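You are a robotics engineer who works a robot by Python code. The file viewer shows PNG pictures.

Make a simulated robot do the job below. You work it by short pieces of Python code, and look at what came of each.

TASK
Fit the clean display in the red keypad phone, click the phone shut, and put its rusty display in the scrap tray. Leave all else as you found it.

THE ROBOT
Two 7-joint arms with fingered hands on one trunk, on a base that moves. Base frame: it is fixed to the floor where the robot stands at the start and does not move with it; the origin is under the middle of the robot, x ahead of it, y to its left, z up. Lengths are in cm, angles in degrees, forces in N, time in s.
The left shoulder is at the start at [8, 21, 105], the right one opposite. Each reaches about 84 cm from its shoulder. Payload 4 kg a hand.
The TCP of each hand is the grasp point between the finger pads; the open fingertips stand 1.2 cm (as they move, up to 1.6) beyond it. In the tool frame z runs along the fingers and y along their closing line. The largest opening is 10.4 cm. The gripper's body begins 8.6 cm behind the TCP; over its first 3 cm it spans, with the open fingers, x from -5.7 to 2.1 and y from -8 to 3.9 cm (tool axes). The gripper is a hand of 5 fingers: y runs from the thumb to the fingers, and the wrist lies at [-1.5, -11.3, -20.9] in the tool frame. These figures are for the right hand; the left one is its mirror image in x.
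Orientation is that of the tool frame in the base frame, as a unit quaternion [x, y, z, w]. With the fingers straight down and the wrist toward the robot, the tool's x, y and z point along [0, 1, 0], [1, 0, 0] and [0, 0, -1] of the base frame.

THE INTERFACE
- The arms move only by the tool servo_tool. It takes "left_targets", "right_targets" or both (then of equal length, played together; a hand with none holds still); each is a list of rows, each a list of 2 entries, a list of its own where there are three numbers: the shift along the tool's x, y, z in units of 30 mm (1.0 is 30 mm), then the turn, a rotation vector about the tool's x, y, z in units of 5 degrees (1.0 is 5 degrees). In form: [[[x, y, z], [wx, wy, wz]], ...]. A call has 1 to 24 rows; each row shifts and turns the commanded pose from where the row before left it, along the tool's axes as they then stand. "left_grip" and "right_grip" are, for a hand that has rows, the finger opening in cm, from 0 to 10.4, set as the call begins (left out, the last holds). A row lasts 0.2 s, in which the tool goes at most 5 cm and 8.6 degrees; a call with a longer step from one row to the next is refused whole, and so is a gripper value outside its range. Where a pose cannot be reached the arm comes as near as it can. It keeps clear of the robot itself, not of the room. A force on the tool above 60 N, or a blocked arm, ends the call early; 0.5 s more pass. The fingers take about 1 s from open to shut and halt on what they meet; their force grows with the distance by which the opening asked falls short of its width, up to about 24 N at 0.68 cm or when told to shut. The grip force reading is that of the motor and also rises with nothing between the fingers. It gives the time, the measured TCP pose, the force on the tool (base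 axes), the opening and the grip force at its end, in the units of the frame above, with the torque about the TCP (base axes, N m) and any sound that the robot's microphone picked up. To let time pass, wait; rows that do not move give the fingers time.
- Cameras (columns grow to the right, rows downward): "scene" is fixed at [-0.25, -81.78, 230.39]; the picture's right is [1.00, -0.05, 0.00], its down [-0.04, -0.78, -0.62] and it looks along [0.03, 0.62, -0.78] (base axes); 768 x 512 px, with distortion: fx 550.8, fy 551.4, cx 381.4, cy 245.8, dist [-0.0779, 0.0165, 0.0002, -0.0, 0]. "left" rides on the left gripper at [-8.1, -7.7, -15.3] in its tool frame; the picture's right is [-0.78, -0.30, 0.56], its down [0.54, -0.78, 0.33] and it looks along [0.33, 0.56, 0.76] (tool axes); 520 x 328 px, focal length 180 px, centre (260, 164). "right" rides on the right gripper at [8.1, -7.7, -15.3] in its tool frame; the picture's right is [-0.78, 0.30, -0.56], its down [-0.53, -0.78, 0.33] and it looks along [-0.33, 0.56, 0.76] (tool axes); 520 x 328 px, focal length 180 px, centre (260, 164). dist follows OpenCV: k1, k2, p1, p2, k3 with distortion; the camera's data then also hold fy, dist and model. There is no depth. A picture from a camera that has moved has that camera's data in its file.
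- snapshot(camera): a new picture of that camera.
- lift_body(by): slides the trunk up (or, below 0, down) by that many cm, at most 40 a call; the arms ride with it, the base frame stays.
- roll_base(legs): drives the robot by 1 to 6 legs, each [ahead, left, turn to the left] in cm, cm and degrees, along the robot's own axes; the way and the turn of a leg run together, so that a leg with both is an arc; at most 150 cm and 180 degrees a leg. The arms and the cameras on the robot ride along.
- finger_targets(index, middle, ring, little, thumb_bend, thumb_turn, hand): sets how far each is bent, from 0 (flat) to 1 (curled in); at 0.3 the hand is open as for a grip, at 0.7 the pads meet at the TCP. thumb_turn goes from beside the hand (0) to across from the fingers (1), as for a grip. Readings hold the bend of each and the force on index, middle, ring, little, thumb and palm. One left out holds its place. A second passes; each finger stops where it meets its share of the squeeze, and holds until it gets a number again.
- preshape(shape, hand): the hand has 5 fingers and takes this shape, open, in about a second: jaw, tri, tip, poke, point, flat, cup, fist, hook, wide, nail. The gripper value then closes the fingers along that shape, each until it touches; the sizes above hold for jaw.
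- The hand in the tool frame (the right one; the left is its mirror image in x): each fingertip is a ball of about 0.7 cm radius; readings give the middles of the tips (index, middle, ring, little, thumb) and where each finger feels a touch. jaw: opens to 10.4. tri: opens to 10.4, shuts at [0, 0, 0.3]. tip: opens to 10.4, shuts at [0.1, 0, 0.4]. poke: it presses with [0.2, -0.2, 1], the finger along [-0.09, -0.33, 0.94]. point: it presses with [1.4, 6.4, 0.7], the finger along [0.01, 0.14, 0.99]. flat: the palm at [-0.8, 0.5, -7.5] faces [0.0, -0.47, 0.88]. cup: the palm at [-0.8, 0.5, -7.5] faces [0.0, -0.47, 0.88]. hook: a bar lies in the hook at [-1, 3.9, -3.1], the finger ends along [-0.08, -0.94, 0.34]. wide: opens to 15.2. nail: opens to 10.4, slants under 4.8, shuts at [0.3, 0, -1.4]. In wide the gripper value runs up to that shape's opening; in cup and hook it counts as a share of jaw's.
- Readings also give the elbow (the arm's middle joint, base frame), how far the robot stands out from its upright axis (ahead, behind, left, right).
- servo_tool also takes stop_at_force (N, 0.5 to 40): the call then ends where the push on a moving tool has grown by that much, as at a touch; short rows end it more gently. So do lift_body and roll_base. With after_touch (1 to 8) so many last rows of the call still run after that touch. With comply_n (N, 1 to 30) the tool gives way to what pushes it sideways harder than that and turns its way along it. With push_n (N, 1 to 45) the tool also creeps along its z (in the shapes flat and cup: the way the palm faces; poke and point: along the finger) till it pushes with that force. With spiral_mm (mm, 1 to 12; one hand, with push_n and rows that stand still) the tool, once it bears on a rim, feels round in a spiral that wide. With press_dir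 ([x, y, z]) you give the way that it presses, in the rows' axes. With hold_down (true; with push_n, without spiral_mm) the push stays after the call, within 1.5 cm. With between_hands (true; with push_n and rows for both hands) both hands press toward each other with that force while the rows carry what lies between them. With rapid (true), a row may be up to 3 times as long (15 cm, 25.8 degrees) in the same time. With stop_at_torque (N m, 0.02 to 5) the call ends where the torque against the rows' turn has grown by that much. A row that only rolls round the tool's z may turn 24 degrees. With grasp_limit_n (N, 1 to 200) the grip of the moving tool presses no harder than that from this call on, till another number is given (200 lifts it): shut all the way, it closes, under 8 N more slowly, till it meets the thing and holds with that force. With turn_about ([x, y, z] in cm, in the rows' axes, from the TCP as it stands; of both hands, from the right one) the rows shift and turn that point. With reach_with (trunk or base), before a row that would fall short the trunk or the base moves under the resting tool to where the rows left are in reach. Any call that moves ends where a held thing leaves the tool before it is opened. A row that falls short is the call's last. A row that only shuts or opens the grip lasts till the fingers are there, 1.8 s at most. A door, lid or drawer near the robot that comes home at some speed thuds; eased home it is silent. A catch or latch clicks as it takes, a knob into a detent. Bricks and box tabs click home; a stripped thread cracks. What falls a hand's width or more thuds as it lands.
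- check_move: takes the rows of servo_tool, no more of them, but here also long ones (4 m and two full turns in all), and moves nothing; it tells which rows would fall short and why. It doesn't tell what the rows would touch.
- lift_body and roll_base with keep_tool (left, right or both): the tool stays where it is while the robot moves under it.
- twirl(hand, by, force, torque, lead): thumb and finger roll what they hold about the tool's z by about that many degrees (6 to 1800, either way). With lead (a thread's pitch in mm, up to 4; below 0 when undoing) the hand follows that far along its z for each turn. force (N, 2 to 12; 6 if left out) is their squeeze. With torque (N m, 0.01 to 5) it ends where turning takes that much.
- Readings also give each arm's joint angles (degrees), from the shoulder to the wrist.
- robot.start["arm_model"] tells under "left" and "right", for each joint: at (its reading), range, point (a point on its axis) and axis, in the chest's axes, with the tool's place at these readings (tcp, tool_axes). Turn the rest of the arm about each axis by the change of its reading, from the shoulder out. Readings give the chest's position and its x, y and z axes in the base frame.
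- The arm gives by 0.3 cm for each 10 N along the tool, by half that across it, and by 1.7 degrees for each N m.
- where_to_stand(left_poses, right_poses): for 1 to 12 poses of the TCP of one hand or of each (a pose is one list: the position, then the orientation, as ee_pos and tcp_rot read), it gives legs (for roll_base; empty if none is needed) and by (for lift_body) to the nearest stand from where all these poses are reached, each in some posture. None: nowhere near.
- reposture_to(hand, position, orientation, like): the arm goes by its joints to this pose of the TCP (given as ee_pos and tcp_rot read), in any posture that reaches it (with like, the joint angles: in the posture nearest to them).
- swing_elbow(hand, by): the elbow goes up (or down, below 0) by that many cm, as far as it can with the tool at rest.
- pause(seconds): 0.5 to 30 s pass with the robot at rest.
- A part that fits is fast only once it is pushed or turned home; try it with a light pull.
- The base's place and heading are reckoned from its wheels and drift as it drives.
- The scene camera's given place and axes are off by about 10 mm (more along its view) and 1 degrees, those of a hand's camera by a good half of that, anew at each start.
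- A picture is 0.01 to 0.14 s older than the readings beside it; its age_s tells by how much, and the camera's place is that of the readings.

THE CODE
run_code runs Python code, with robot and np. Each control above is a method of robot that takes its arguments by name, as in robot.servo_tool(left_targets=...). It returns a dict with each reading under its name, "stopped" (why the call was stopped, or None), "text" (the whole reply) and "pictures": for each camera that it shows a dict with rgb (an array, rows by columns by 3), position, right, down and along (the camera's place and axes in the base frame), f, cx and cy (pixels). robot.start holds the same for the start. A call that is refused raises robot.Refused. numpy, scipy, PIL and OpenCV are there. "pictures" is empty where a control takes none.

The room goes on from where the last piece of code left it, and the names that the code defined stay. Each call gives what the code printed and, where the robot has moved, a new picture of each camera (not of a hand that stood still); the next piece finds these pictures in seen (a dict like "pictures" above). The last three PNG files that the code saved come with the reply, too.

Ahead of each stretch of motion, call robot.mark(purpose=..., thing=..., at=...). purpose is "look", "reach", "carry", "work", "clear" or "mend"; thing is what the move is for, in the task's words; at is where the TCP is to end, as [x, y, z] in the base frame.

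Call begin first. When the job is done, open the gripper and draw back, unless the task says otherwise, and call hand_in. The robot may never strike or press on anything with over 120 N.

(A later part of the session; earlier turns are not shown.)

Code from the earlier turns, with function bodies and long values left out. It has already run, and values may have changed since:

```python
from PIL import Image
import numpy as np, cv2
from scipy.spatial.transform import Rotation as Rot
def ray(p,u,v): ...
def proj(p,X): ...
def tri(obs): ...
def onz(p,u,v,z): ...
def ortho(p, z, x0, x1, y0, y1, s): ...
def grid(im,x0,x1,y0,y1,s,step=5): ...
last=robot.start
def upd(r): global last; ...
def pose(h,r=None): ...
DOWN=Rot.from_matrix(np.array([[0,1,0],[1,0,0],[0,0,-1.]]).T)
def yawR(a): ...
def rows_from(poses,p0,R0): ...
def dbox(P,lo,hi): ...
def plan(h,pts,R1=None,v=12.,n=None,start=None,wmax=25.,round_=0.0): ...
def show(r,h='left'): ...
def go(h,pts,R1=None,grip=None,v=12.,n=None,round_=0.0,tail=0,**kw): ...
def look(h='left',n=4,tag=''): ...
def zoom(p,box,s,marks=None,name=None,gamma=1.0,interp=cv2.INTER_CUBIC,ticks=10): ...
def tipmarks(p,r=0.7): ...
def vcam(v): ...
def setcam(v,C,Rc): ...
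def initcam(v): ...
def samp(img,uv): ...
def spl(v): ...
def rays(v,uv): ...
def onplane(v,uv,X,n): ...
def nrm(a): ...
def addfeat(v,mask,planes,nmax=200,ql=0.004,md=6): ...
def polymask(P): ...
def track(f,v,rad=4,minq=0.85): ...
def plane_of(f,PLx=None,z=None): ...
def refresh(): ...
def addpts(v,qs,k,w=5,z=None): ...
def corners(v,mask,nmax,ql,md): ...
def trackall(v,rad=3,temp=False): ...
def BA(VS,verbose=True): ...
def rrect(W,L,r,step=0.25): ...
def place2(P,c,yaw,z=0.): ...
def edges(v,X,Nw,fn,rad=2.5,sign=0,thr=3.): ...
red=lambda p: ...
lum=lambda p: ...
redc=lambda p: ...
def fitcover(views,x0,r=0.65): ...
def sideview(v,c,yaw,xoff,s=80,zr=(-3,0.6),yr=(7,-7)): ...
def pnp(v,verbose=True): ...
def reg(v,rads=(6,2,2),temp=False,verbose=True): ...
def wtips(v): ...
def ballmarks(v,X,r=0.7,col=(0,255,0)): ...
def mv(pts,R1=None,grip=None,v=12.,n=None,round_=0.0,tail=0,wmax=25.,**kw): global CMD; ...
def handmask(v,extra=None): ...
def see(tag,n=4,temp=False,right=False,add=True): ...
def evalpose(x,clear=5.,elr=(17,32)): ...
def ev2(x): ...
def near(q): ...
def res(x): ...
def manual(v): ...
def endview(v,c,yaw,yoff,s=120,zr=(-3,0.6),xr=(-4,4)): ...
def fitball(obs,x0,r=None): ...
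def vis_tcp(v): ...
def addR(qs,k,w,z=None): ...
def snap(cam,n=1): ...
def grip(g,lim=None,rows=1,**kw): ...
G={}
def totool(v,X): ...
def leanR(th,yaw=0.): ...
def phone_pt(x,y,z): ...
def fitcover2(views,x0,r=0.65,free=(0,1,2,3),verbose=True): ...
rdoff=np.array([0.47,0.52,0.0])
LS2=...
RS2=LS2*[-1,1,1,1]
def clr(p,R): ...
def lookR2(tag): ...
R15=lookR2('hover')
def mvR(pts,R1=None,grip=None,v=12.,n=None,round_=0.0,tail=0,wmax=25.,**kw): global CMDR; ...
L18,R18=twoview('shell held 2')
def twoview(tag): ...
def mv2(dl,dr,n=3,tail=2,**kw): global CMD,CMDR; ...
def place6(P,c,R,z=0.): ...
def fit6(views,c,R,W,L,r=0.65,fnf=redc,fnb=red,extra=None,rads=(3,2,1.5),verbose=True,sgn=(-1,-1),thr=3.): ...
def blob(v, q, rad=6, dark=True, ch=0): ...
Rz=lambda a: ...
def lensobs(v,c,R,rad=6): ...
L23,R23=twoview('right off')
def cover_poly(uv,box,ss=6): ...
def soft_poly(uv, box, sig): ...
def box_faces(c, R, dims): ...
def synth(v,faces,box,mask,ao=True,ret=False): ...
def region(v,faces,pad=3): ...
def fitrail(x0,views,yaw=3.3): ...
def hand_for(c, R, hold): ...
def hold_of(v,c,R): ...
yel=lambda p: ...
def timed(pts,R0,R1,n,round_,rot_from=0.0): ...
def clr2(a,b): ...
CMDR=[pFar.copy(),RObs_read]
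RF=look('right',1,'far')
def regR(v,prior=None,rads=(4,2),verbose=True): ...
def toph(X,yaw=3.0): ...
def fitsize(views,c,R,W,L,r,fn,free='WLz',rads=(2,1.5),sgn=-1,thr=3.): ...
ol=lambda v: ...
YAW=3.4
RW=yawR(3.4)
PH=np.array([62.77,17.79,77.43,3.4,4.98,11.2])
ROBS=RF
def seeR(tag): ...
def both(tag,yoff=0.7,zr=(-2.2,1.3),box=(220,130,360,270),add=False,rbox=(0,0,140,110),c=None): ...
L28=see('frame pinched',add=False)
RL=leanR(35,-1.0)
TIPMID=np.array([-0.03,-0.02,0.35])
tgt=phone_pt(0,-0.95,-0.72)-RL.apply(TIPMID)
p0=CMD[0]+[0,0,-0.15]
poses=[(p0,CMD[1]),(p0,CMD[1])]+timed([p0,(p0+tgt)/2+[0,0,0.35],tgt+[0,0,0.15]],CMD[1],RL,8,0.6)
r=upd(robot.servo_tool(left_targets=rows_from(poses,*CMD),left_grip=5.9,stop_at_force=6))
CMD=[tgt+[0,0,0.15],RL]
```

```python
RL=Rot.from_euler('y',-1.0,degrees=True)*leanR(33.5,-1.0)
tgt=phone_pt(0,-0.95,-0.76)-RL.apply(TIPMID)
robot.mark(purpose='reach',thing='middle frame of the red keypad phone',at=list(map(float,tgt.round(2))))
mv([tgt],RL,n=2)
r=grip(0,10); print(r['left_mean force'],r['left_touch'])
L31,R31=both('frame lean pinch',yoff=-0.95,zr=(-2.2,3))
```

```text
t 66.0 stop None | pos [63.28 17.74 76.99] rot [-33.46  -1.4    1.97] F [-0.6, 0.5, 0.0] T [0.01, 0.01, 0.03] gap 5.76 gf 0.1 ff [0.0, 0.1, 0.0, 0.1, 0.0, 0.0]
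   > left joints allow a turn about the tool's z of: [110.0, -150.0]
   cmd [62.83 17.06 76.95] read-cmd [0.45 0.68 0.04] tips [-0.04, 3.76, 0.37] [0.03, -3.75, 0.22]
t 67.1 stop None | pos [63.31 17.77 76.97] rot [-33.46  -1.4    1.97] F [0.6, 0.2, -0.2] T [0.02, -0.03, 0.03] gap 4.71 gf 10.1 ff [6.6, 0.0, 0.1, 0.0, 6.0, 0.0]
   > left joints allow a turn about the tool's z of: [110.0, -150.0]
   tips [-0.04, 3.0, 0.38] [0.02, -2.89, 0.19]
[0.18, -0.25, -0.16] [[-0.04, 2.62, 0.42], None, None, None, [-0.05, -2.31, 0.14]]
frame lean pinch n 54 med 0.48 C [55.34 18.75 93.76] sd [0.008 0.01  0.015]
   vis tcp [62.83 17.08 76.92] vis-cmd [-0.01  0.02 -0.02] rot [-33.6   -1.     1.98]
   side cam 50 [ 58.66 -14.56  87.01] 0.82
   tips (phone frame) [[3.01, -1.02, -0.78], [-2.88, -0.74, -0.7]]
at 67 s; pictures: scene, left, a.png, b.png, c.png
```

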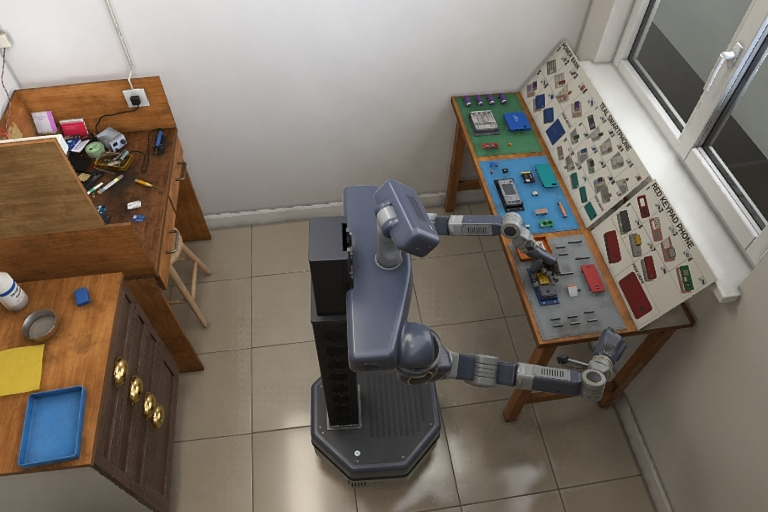

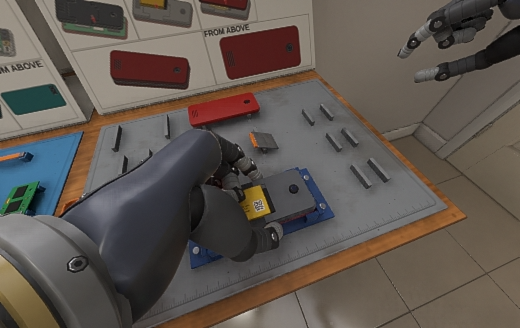

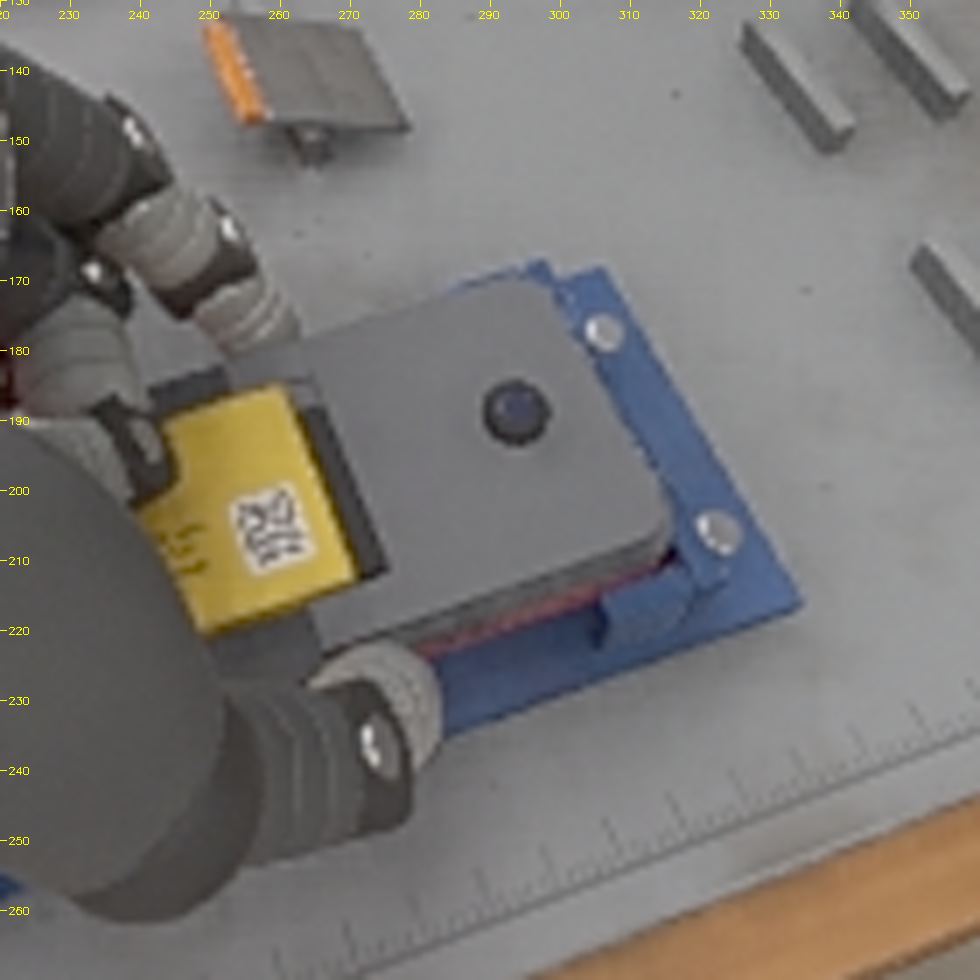

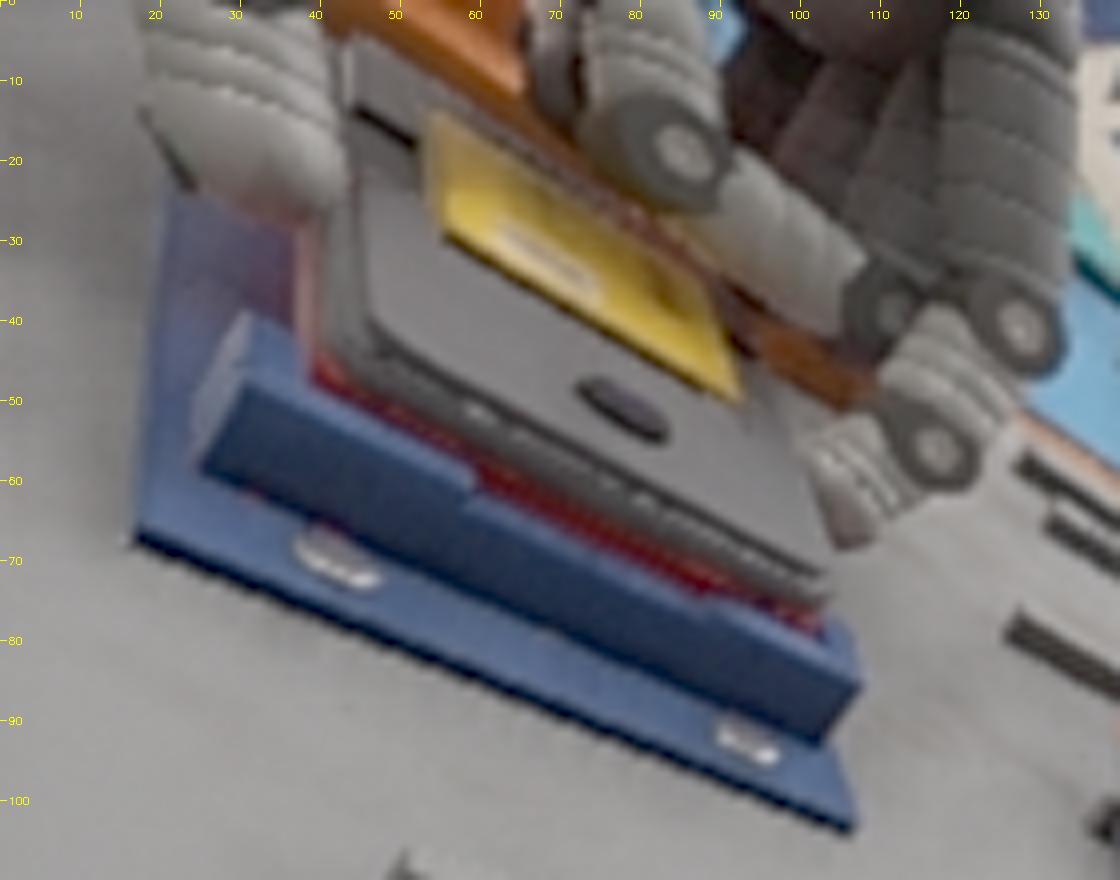

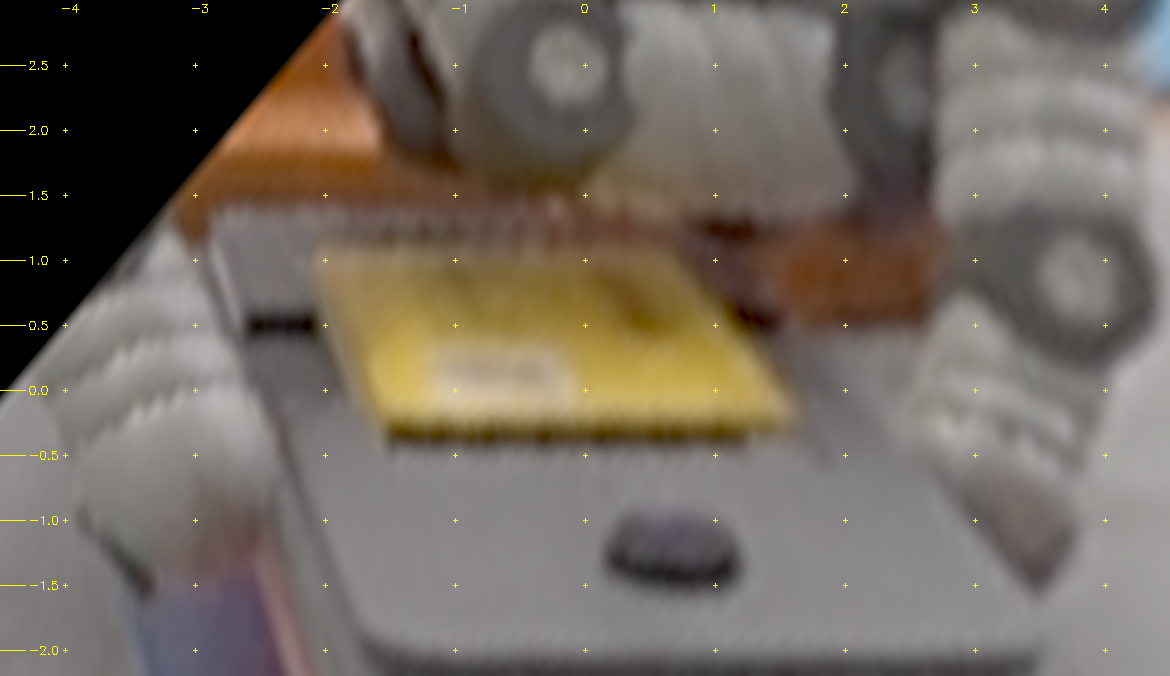

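```python
RR=Rot.from_euler('z',5.0,degrees=True)*Rot.from_euler('x',31,degrees=True)*DOWN
ballR=np.array([62.88,14.92,76.10]); pR_final=ballR-RR.apply([0,0,0.36])
pre=pR_final+RR.apply([0,0,-2.6])
PRs=timed([CMDR[0],(69,3,83.5),pre+RR.apply([0,0,-2.5]),pre],CMDR[1],RR,18,4,(0,0.88))
print([clr2(tuple(CMD),b) for b in PRs],clr2(tuple(CMD),(pR_final,RR)))
A=CMD[0]+CMD[1].apply(LS2[11,:3]);B_=pR_final+RR.apply(RS2[11,:3]);print('cameras',np.linalg.norm(A-B_))
robot.mark(purpose='reach',thing='shell of the red keypad phone',at=list(map(float,pR_final.round(2))))
r=upd(robot.servo_tool(right_targets=rows_from(PRs,*CMDR),right_grip=6.6)); CMDR=[pre.copy(),RR]; show(r,'right'); print(np.array(r['right_ee_pos'])-pre)
def twoview(tag,Lref=None):
    L=look('left',1,tag); setcam(L,L31['C']+CMD[0]-L31['cmd'][0],L31['Rc'])
    R=lookR2(tag); R['occ']=R23['occ']; t=R15['R'].inv().apply(R15['C']-R15['tcp']+rdoff); setcam(R,R['tcp']-rdoff+R['R'].apply(t),R['R']*R15['R'].inv()*R15['Rc']); reg(R,(3,2))
    zoom(R,(160,125,310,255),8,None,'a.png',0.6); zoom(L,(225,135,360,255),8,None,'b.png',0.6)
    return L,R
L32,R32=twoview('hover 2')
# the right tool pose seen by its camera, tied to the earlier good hold
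pGood=np.array([62.89,14.77,76.48]);RGood=Rot.from_euler('z',5.5,degrees=True)*Rot.from_euler('x',28,degrees=True)*DOWN
HER2=(RGood.inv().apply(R18['C']-pGood),RGood.inv()*R18['Rc'])
def vis_tcpR(v):
    R=v['Rc']*HER2[1].inv(); return v['C']-R.apply(HER2[0]),R
print('vis-cmd',(vis_tcpR(R32)[0]-CMDR[0]).round(2),(vis_tcpR(R32)[1]*RR.inv()).as_rotvec(degrees=True).round(2))
```

```text
[np.float64(24.1), np.float64(23.6), np.float64(22.7), np.float64(21.6), np.float64(20.3), np.float64(18.9), np.float64(17.3), np.float64(15.6), np.float64(13.8), np.float64(11.8), np.float64(9.9), np.float64(8.1), np.float64(6.5), np.float64(5.0), np.float64(3.8), np.float64(2.8), np.float64(2.2), np.float64(2.0)] 0.4
cameras 5.87957630765656
t 71.2 stop None | pos [63.71 14.   78.67] rot [30.95  1.4   4.84] F [0.6, -0.4, -1.3] T [0.0, -0.02, -0.01] gap 6.38 gf 0.0 ff [0.1, 0.0, 0.0, 0.1, 0.0, 0.0]
   > right joints allow a turn about the tool's z of: [90.0, -100.0]
[0.69712996 0.59871147 0.03278479]
hover 2 n 22 med 0.38 C [55.94 11.66 95.41] sd [0.035 0.031 0.055]
vis-cmd [ 0.02 -0.01  0.08] [0.13 0.3  0.26]
at 71 s; pictures: scene, right, a.png, b.png
```

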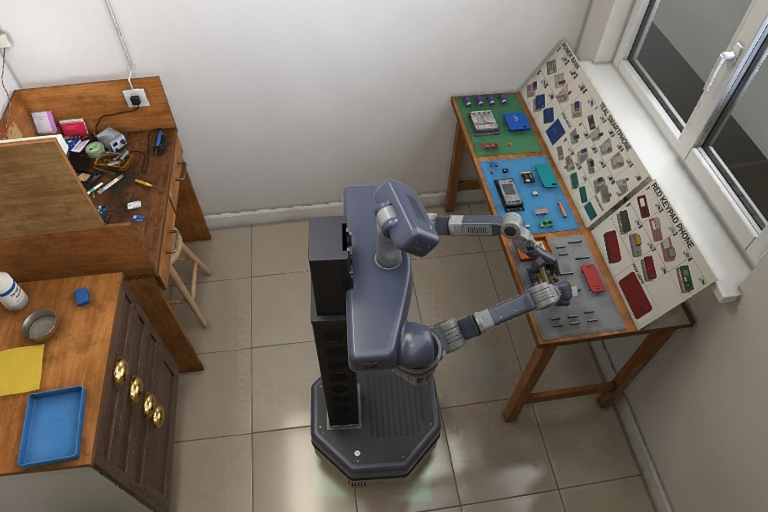

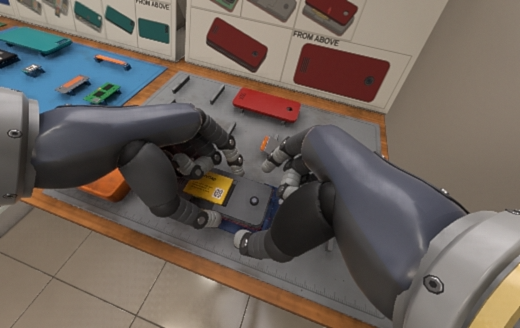

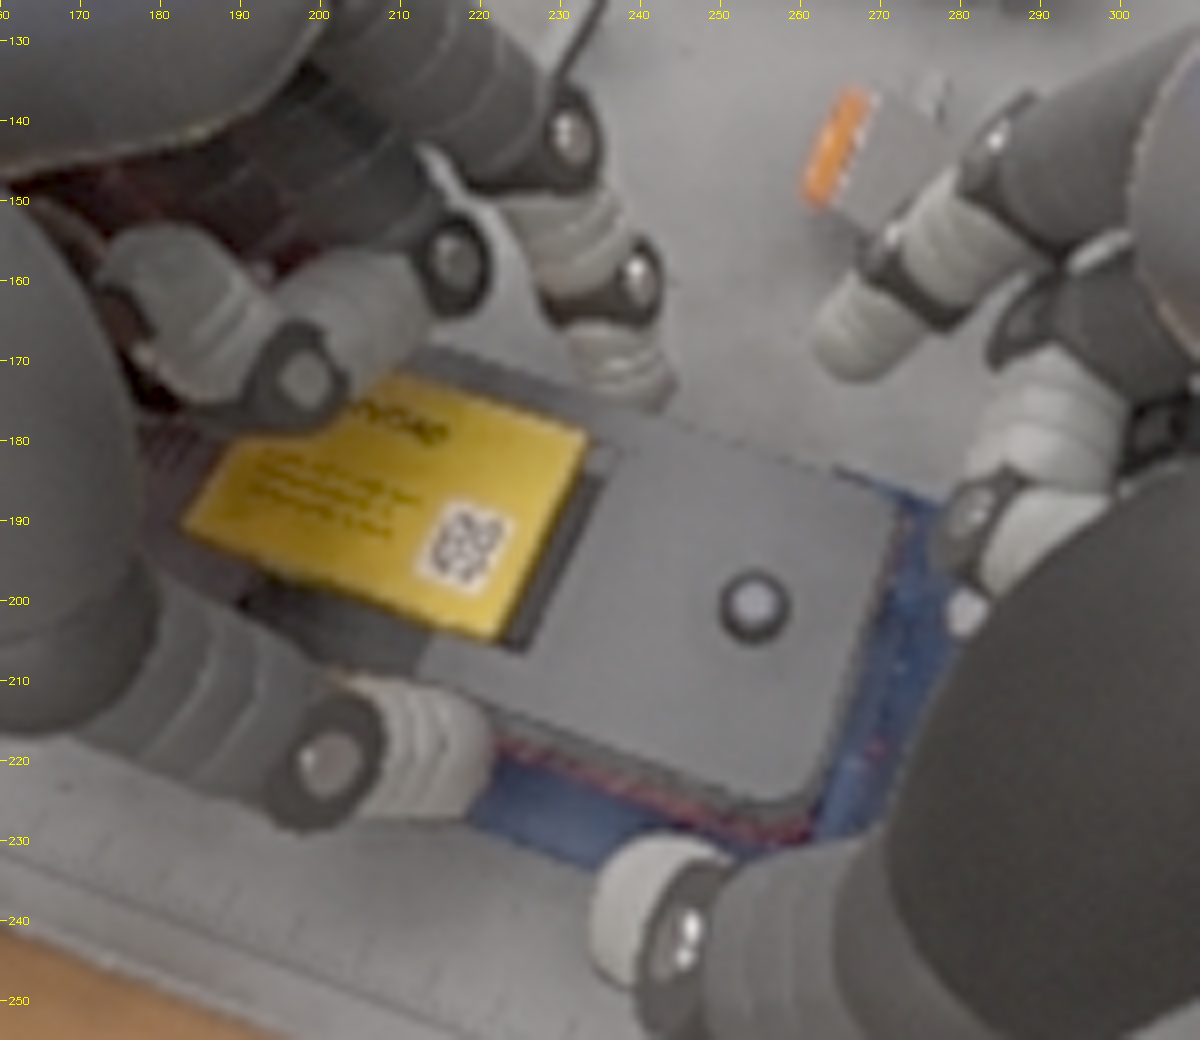

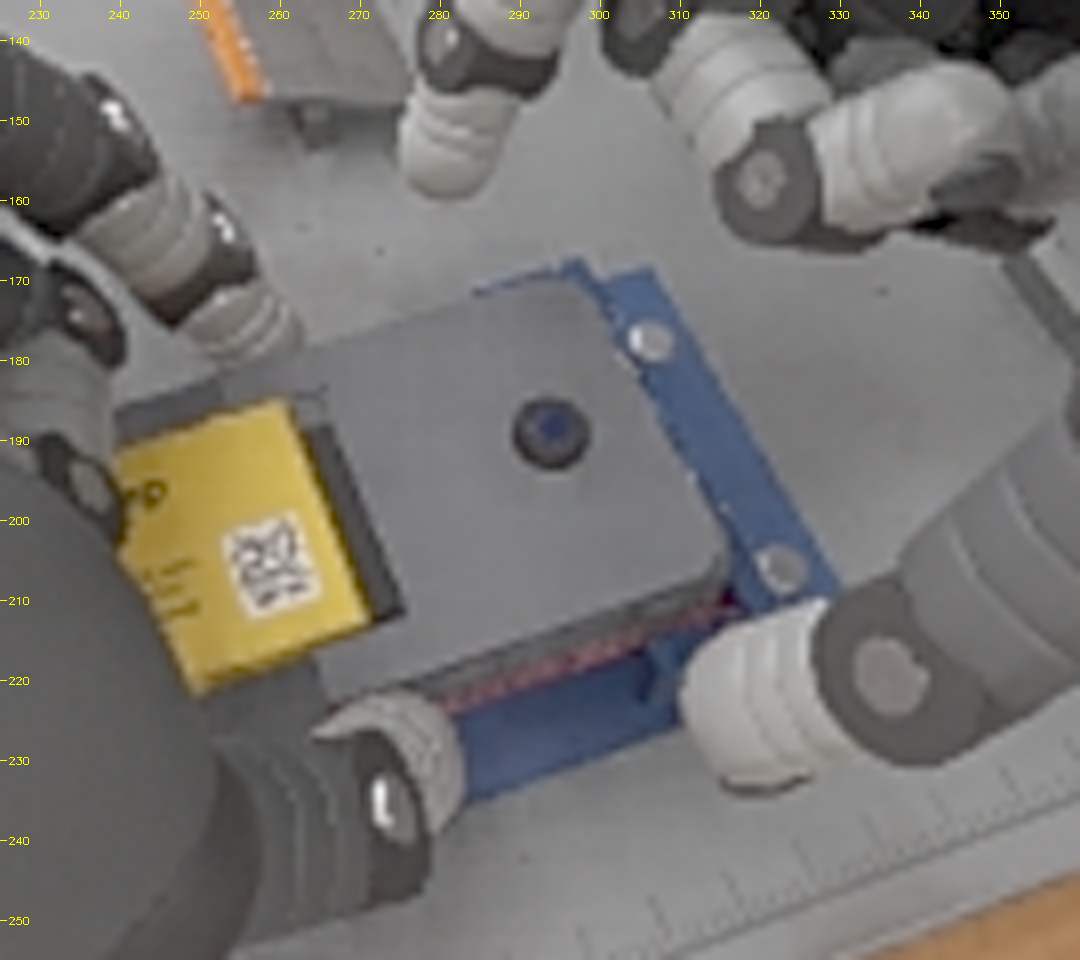

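```python
import inspect
twoview('32b')
print(last.keys() if isinstance(last,dict) else last)
print(last.get('text') if isinstance(last,dict) else '')
```

```text
32b n 22 med 0.38 C [55.93 11.68 95.4 ] sd [0.035 0.035 0.057]
dict_keys(['stopped', 'text', 'time', 'left_ee_pos', 'left_tcp_rot', 'left_wrist_force', 'left_wrist_torque', 'left_finger_gap', 'left_grip_force', 'left_shape', 'left_bend', 'left_finger forces', 'left_fingertips', 'left_touch', 'left_joint angles', 'left_elbow', 'right_ee_pos', 'right_tcp_rot', 'right_wrist_force', 'right_wrist_torque', 'right_finger_gap', 'right_grip_force', 'right_shape', 'right_bend', 'right_finger forces', 'right_fingertips', 'right_joint angles', 'right_elbow', "right joints allow a turn about the tool's z of", 'trunk travel left (down, up)', 'robot x, y, heading', 'stands out', 'chest position', 'chest axes', 'pictures'])
time: 71.2
left_ee_pos: [63.32, 17.77, 76.98]
left_tcp_rot: [0.664, 0.69, -0.195, 0.212]
left_wrist_force: [0.2, -0.3, 0.0]
left_wrist_torque: [-0.04, 0.0, 0.03]
left_finger_gap: 4.53
left_grip_force: 10.0
left_shape: tip
left_bend: [0.52, 1.0, 1.0, 1.0, 0.52, 1.0]
left_finger forces: [9.2, 0.0, 0.1, 0.0, 8.5, 0.1]
left_fingertips: [[-0.04, 3.0, 0.38], [0.97, -0.31, -5.82], [2.46, -0.35, -6.65], [3.7, -0.53, -7.06], [0.05, -2.93, 0.3]]
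left_touch: [[0.0, 2.59, 0.41], -, -, -, [-0.06, -2.37, 0.31]]
left_joint angles: [54.0, 47.5, -65.5, 87.4, 58.6, -58.9, 28.6]
left_elbow: [24.51, 39.81, 83.66]
right_ee_pos: [63.71, 14.0, 78.67]
right_tcp_rot: [0.651, 0.71, 0.18, -0.197]
right_wrist_force: [0.6, -0.4, -1.3]
right_wrist_torque: [0.0, -0.02, -0.01]
right_finger_gap: 6.38
right_grip_force: 0.0
right_shape: tip
right_bend: [0.44, 0.93, 0.95, 0.96, 0.45, 1.0]
right_finger forces: [0.1, 0.0, 0.0, 0.1, 0.0, 0.0]
right_fingertips: [[0.02, 4.04, 0.47], [-0.91, -0.4, -4.69], [-2.45, -0.72, -5.53], [-3.56, -0.76, -6.12], [0.02, -4.1, 0.29]]
right_joint angles: [-49.5, 48.8, 37.3, 70.9, -7.8, -68.5, 17.1]
right_elbow: [25.8, -4.04, 83.63]
right joints allow a turn about the tool's z of: [90.0, -100.0]
trunk travel left (down, up): [-42.4, 41.6]
robot x, y, heading: [4.84, 0.09, 0.3]
stands out: [64.4, 27.0, 46.8, 30.0]
chest position: [5.41, 0.24, 104.79]
chest axes: [[1.0, -0.0001, -0.0028], [0.0001, 1.0, -0.0014], [0.0028, 0.0014, 1.0]]
at 71 s; pictures: a.png, b.png
```

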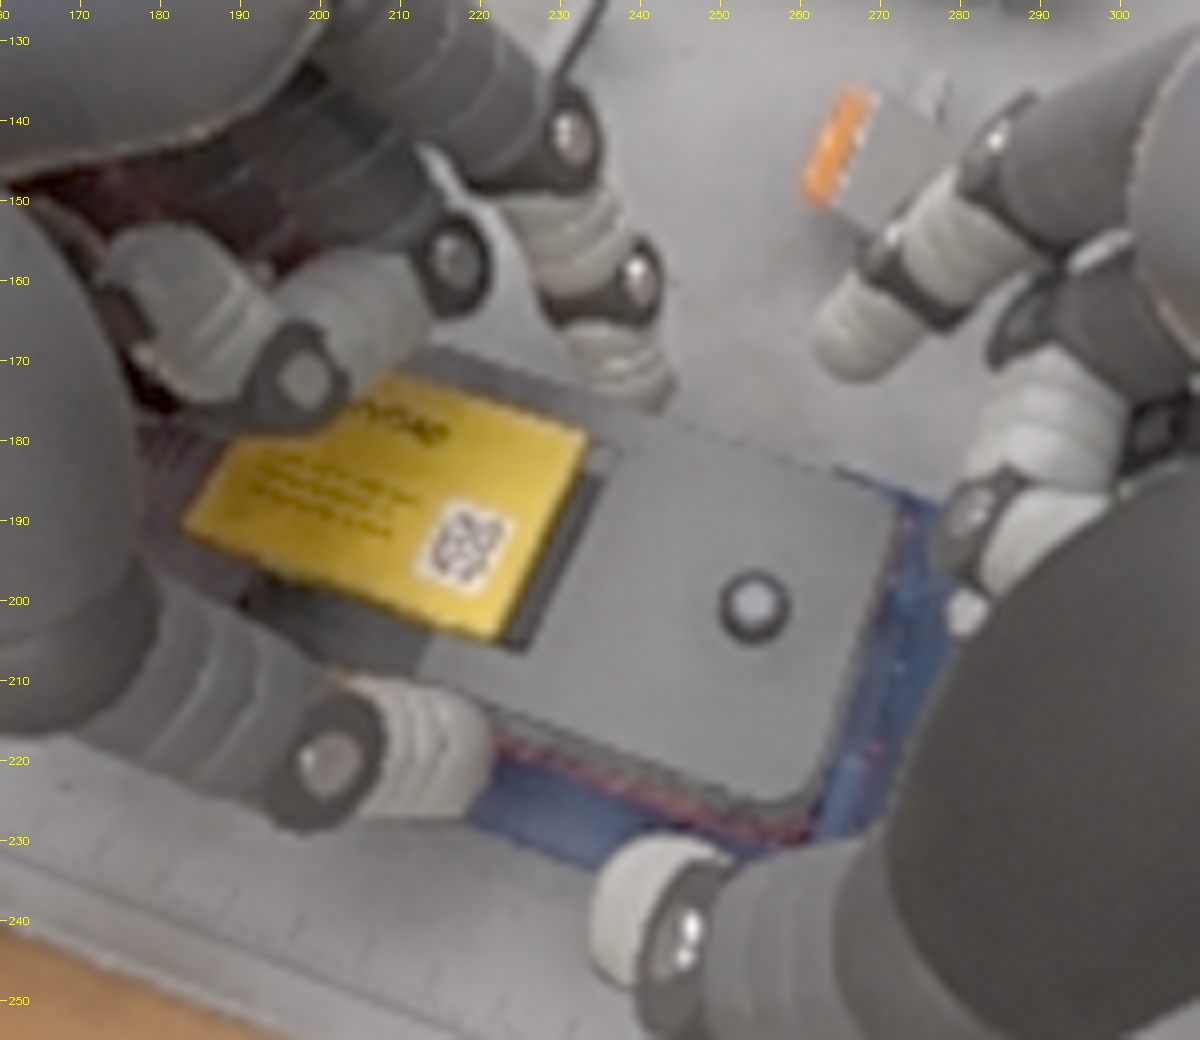

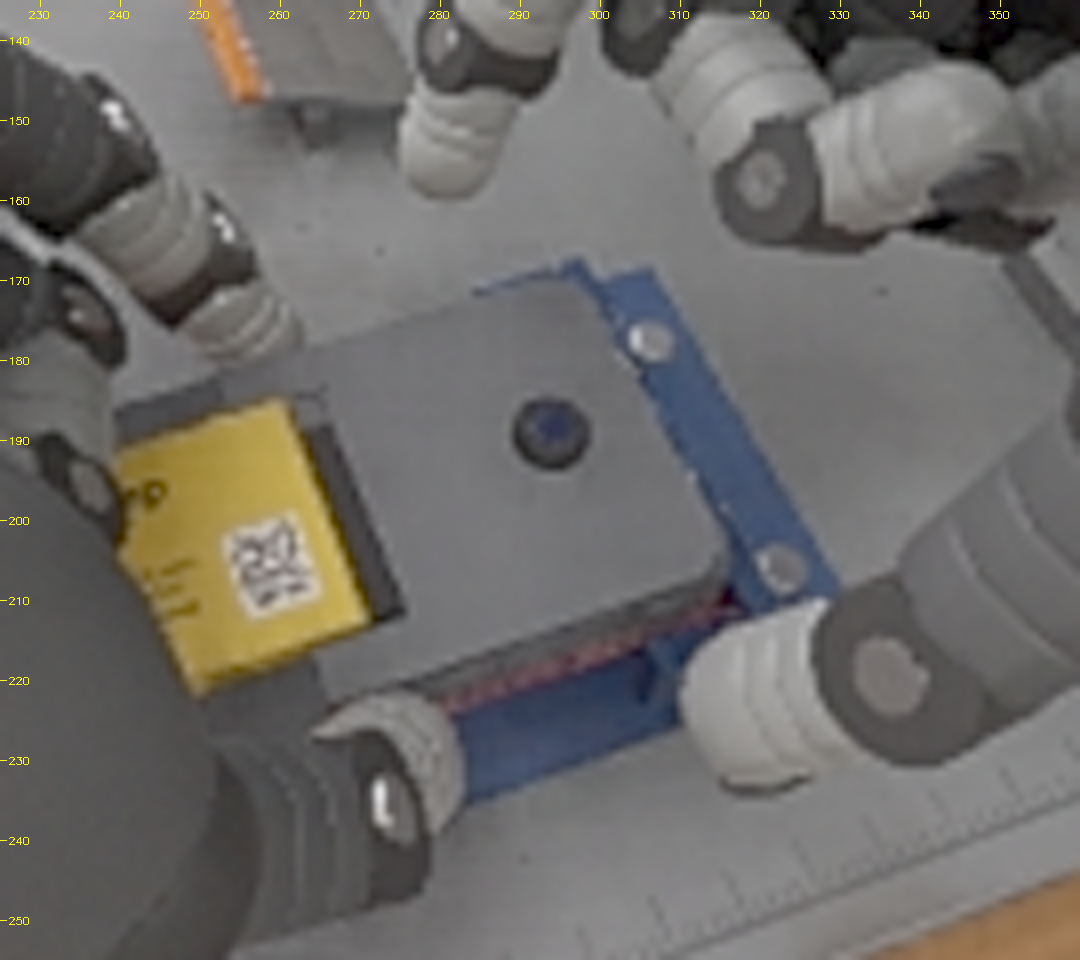

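```python
robot.mark(purpose='reach', thing='red phone shell (to hold it down)', at=list(map(float,np.round(pR_final+rdoff,1))))
r=mvR([pR_final],grip=6.0,n=6,stop_at_force=4)
show(r,'right'); show(r,'left')
print(r['stopped'], r.get('right_touch'), r['right_fingertips'], r['right_finger forces'])
```

```text
t 72.8 stop None | pos [63.57 15.11 76.44] rot [30.95  1.4   4.84] F [0.7, -0.1, -0.4] T [-0.03, 0.0, 0.01] gap 5.85 gf 0.1 ff [0.1, 0.0, 0.1, 0.0, 0.1, 0.0]
   > right joints allow a turn about the tool's z of: [80.0, -100.0]
   cmdR [62.9  14.74 76.41] read-cmd [0.67 0.37 0.03] tips [0.0, 3.65, 0.36] [0.06, -3.8, 0.31]
t 72.8 stop None | pos [63.57 15.11 76.44] rot [30.95  1.4   4.84] F [0.7, -0.1, -0.4] T [-0.03, 0.0, 0.01] gap 5.85 gf 0.1 ff [0.1, 0.0, 0.1, 0.0, 0.1, 0.0]
   > right joints allow a turn about the tool's z of: [80.0, -100.0]
t 72.8 stop None | pos [63.32 17.77 76.98] rot [-33.63  -1.56   2.06] F [0.5, 0.6, -0.1] T [0.0, -0.01, 0.06] gap 4.53 gf 10.4 ff [9.3, 0.1, 0.0, 0.0, 8.5, 0.0]
   > right joints allow a turn about the tool's z of: [80.0, -100.0]
None None [[0.0, 3.65, 0.36], [-0.91, -0.4, -4.69], [-2.47, -0.69, -5.45], [-3.67, -0.89, -5.98], [0.06, -3.8, 0.31]] [0.1, 0.0, 0.1, 0.0, 0.1, 0.0]
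at 73 s; pictures: scene, right
```

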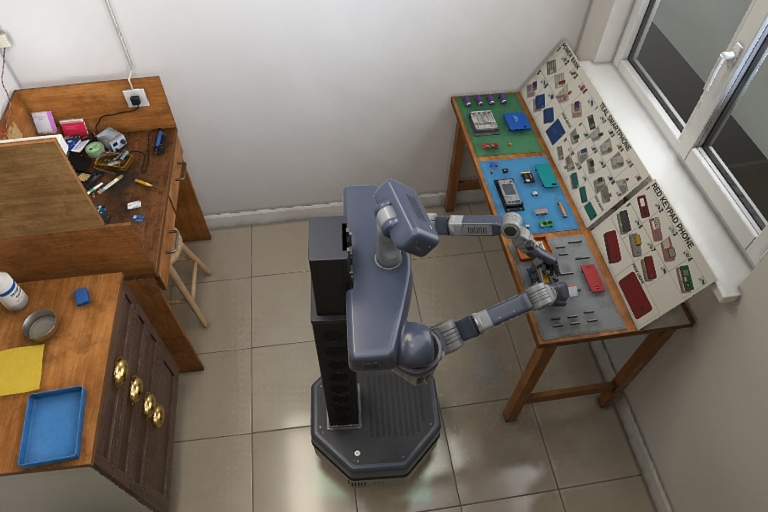

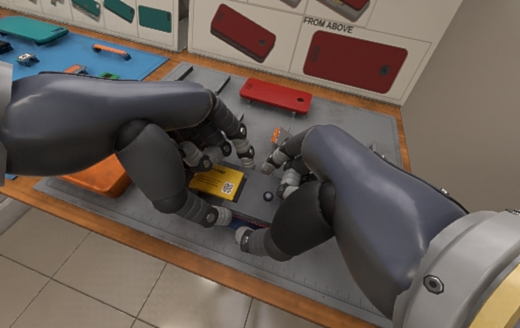

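```python
out=twoview('33')
L33,R33=out[:2] if out is not None else (None,None)
print(vis_tcpR(R33), CMDR[0])
```

```text
33 n 19 med 0.23 C [55.82 12.95 93.17] sd [0.027 0.027 0.05 ]
(array([62.94494916, 14.68890494, 76.49448035]), Rotation.from_matrix(array([[-0.07638132,  0.99581079, -0.05026684],
                            [ 0.85203545,  0.09137232,  0.51544805],
                            [ 0.51788173, -0.00345853, -0.85544524]]))) [62.89615987 14.73529185 76.40858023]
at 73 s; pictures: a.png, b.png
```

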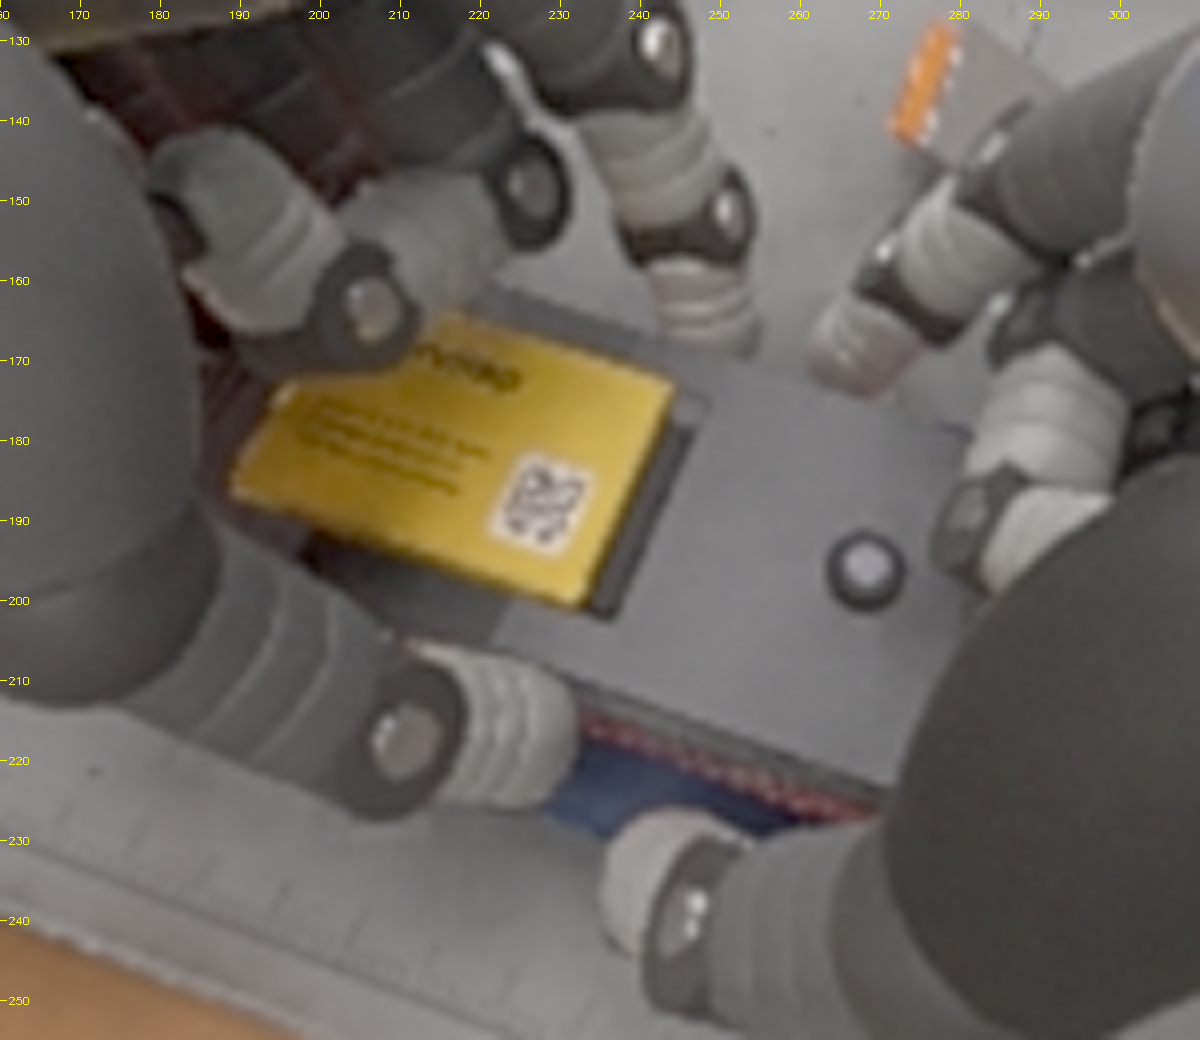

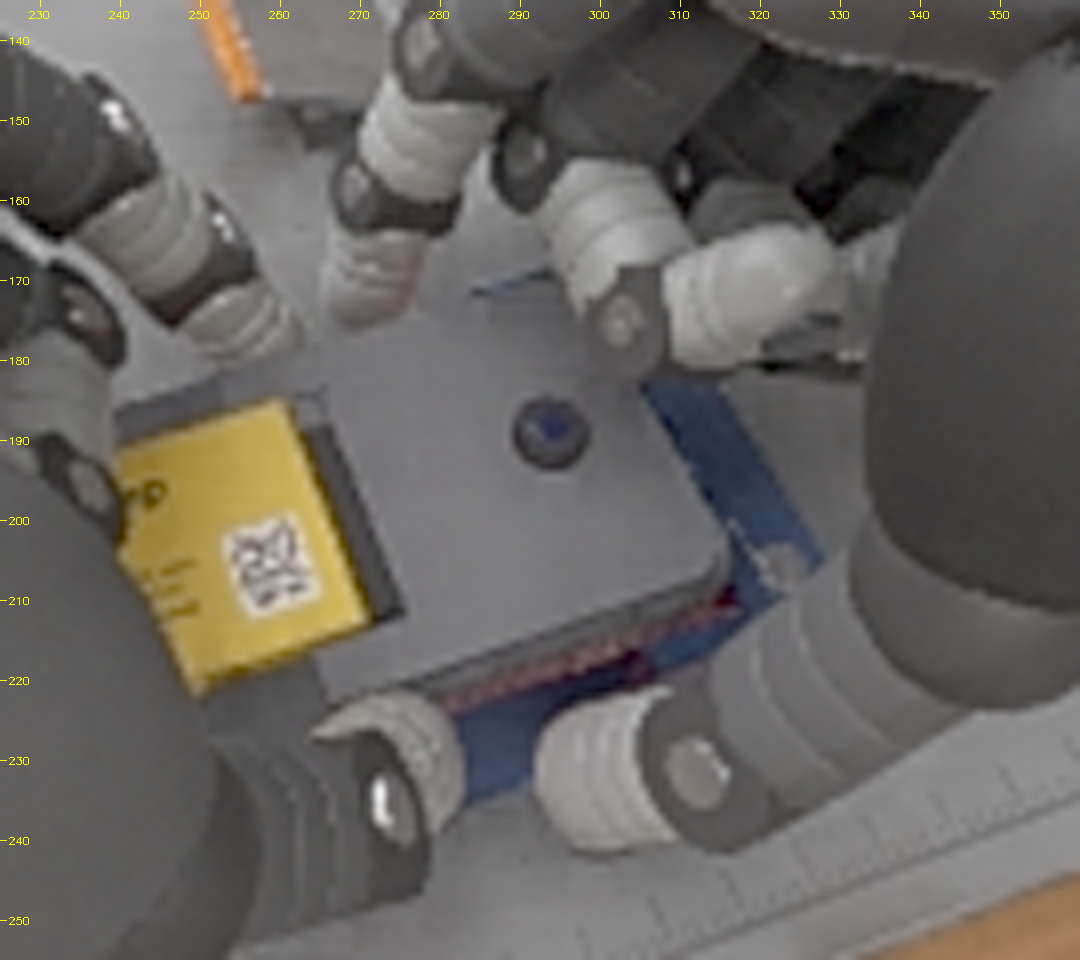

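```python
robot.mark(purpose='work', thing='red phone shell (hold it down)', at=list(map(float,np.round(pR_final+rdoff+np.array([0,0,-0.12]),1))))
r=mvR([CMDR[0]+np.array([0.0,0.0,-0.12])],n=1,stop_at_force=4)
r=robot.servo_tool(right_targets=[[[0,0,0],[0,0,0]]],right_grip=0,grasp_limit_n=200); upd(r)
show(r,'right'); show(r,'left')
print(r['stopped'], r.get('right_touch'), r['right_fingertips'], r['right_finger forces'], r.get('left_touch'))
out=twoview('34'); L34,R34=out[:2]
print(vis_tcpR(R34)[0], CMDR[0])
```

```text
t 73.3 stop None | pos [63.58 15.18 76.28] rot [30.95  1.4   4.84] F [0.5, 0.7, 0.3] T [-0.01, -0.04, 0.06] gap 5.85 gf 0.0 ff [0.1, 0.1, 0.0, 0.1, 0.0, 0.1]
   > right joints allow a turn about the tool's z of: [80.0, -100.0]
   cmdR [62.9  14.74 76.29] read-cmd [ 0.68  0.44 -0.01] tips [0.0, 3.65, 0.36] [0.06, -3.8, 0.31]
t 74.8 stop None | pos [63.61 15.22 76.29] rot [30.92  1.39  4.92] F [0.5, 0.5, 0.7] T [0.01, -0.09, 0.09] gap 4.03 gf 24.1 ff [23.2, 0.1, 0.0, 0.0, 22.0, 0.0]
   > right joints allow a turn about the tool's z of: [80.0, -100.0]
t 74.8 stop None | pos [63.33 17.76 76.98] rot [-33.53  -1.48   1.97] F [1.2, -0.2, 0.9] T [0.01, 0.04, 0.03] gap 4.53 gf 9.7 ff [9.2, 0.1, 0.0, 0.1, 8.3, 0.1]
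   > right joints allow a turn about the tool's z of: [80.0, -100.0]
None [[-0.01, 2.53, 0.48], None, None, None, [0.05, -2.44, 0.27]] [[-0.12, 2.91, 0.45], [-0.9, -0.37, -5.31], [-2.55, -0.71, -6.1], [-3.6, -0.78, -6.58], [-0.04, -2.89, 0.29]] [23.2, 0.1, 0.0, 0.0, 22.0, 0.0] [[0.02, 2.58, 0.42], None, None, None, [0.02, -2.42, 0.25]]
34 n 18 med 0.24 C [55.81 13.   93.09] sd [0.03  0.034 0.056]
[62.94828222 14.73735373 76.41769386] [62.89615987 14.73529185 76.28858023]
at 75 s; pictures: scene, right, a.png, b.png
```

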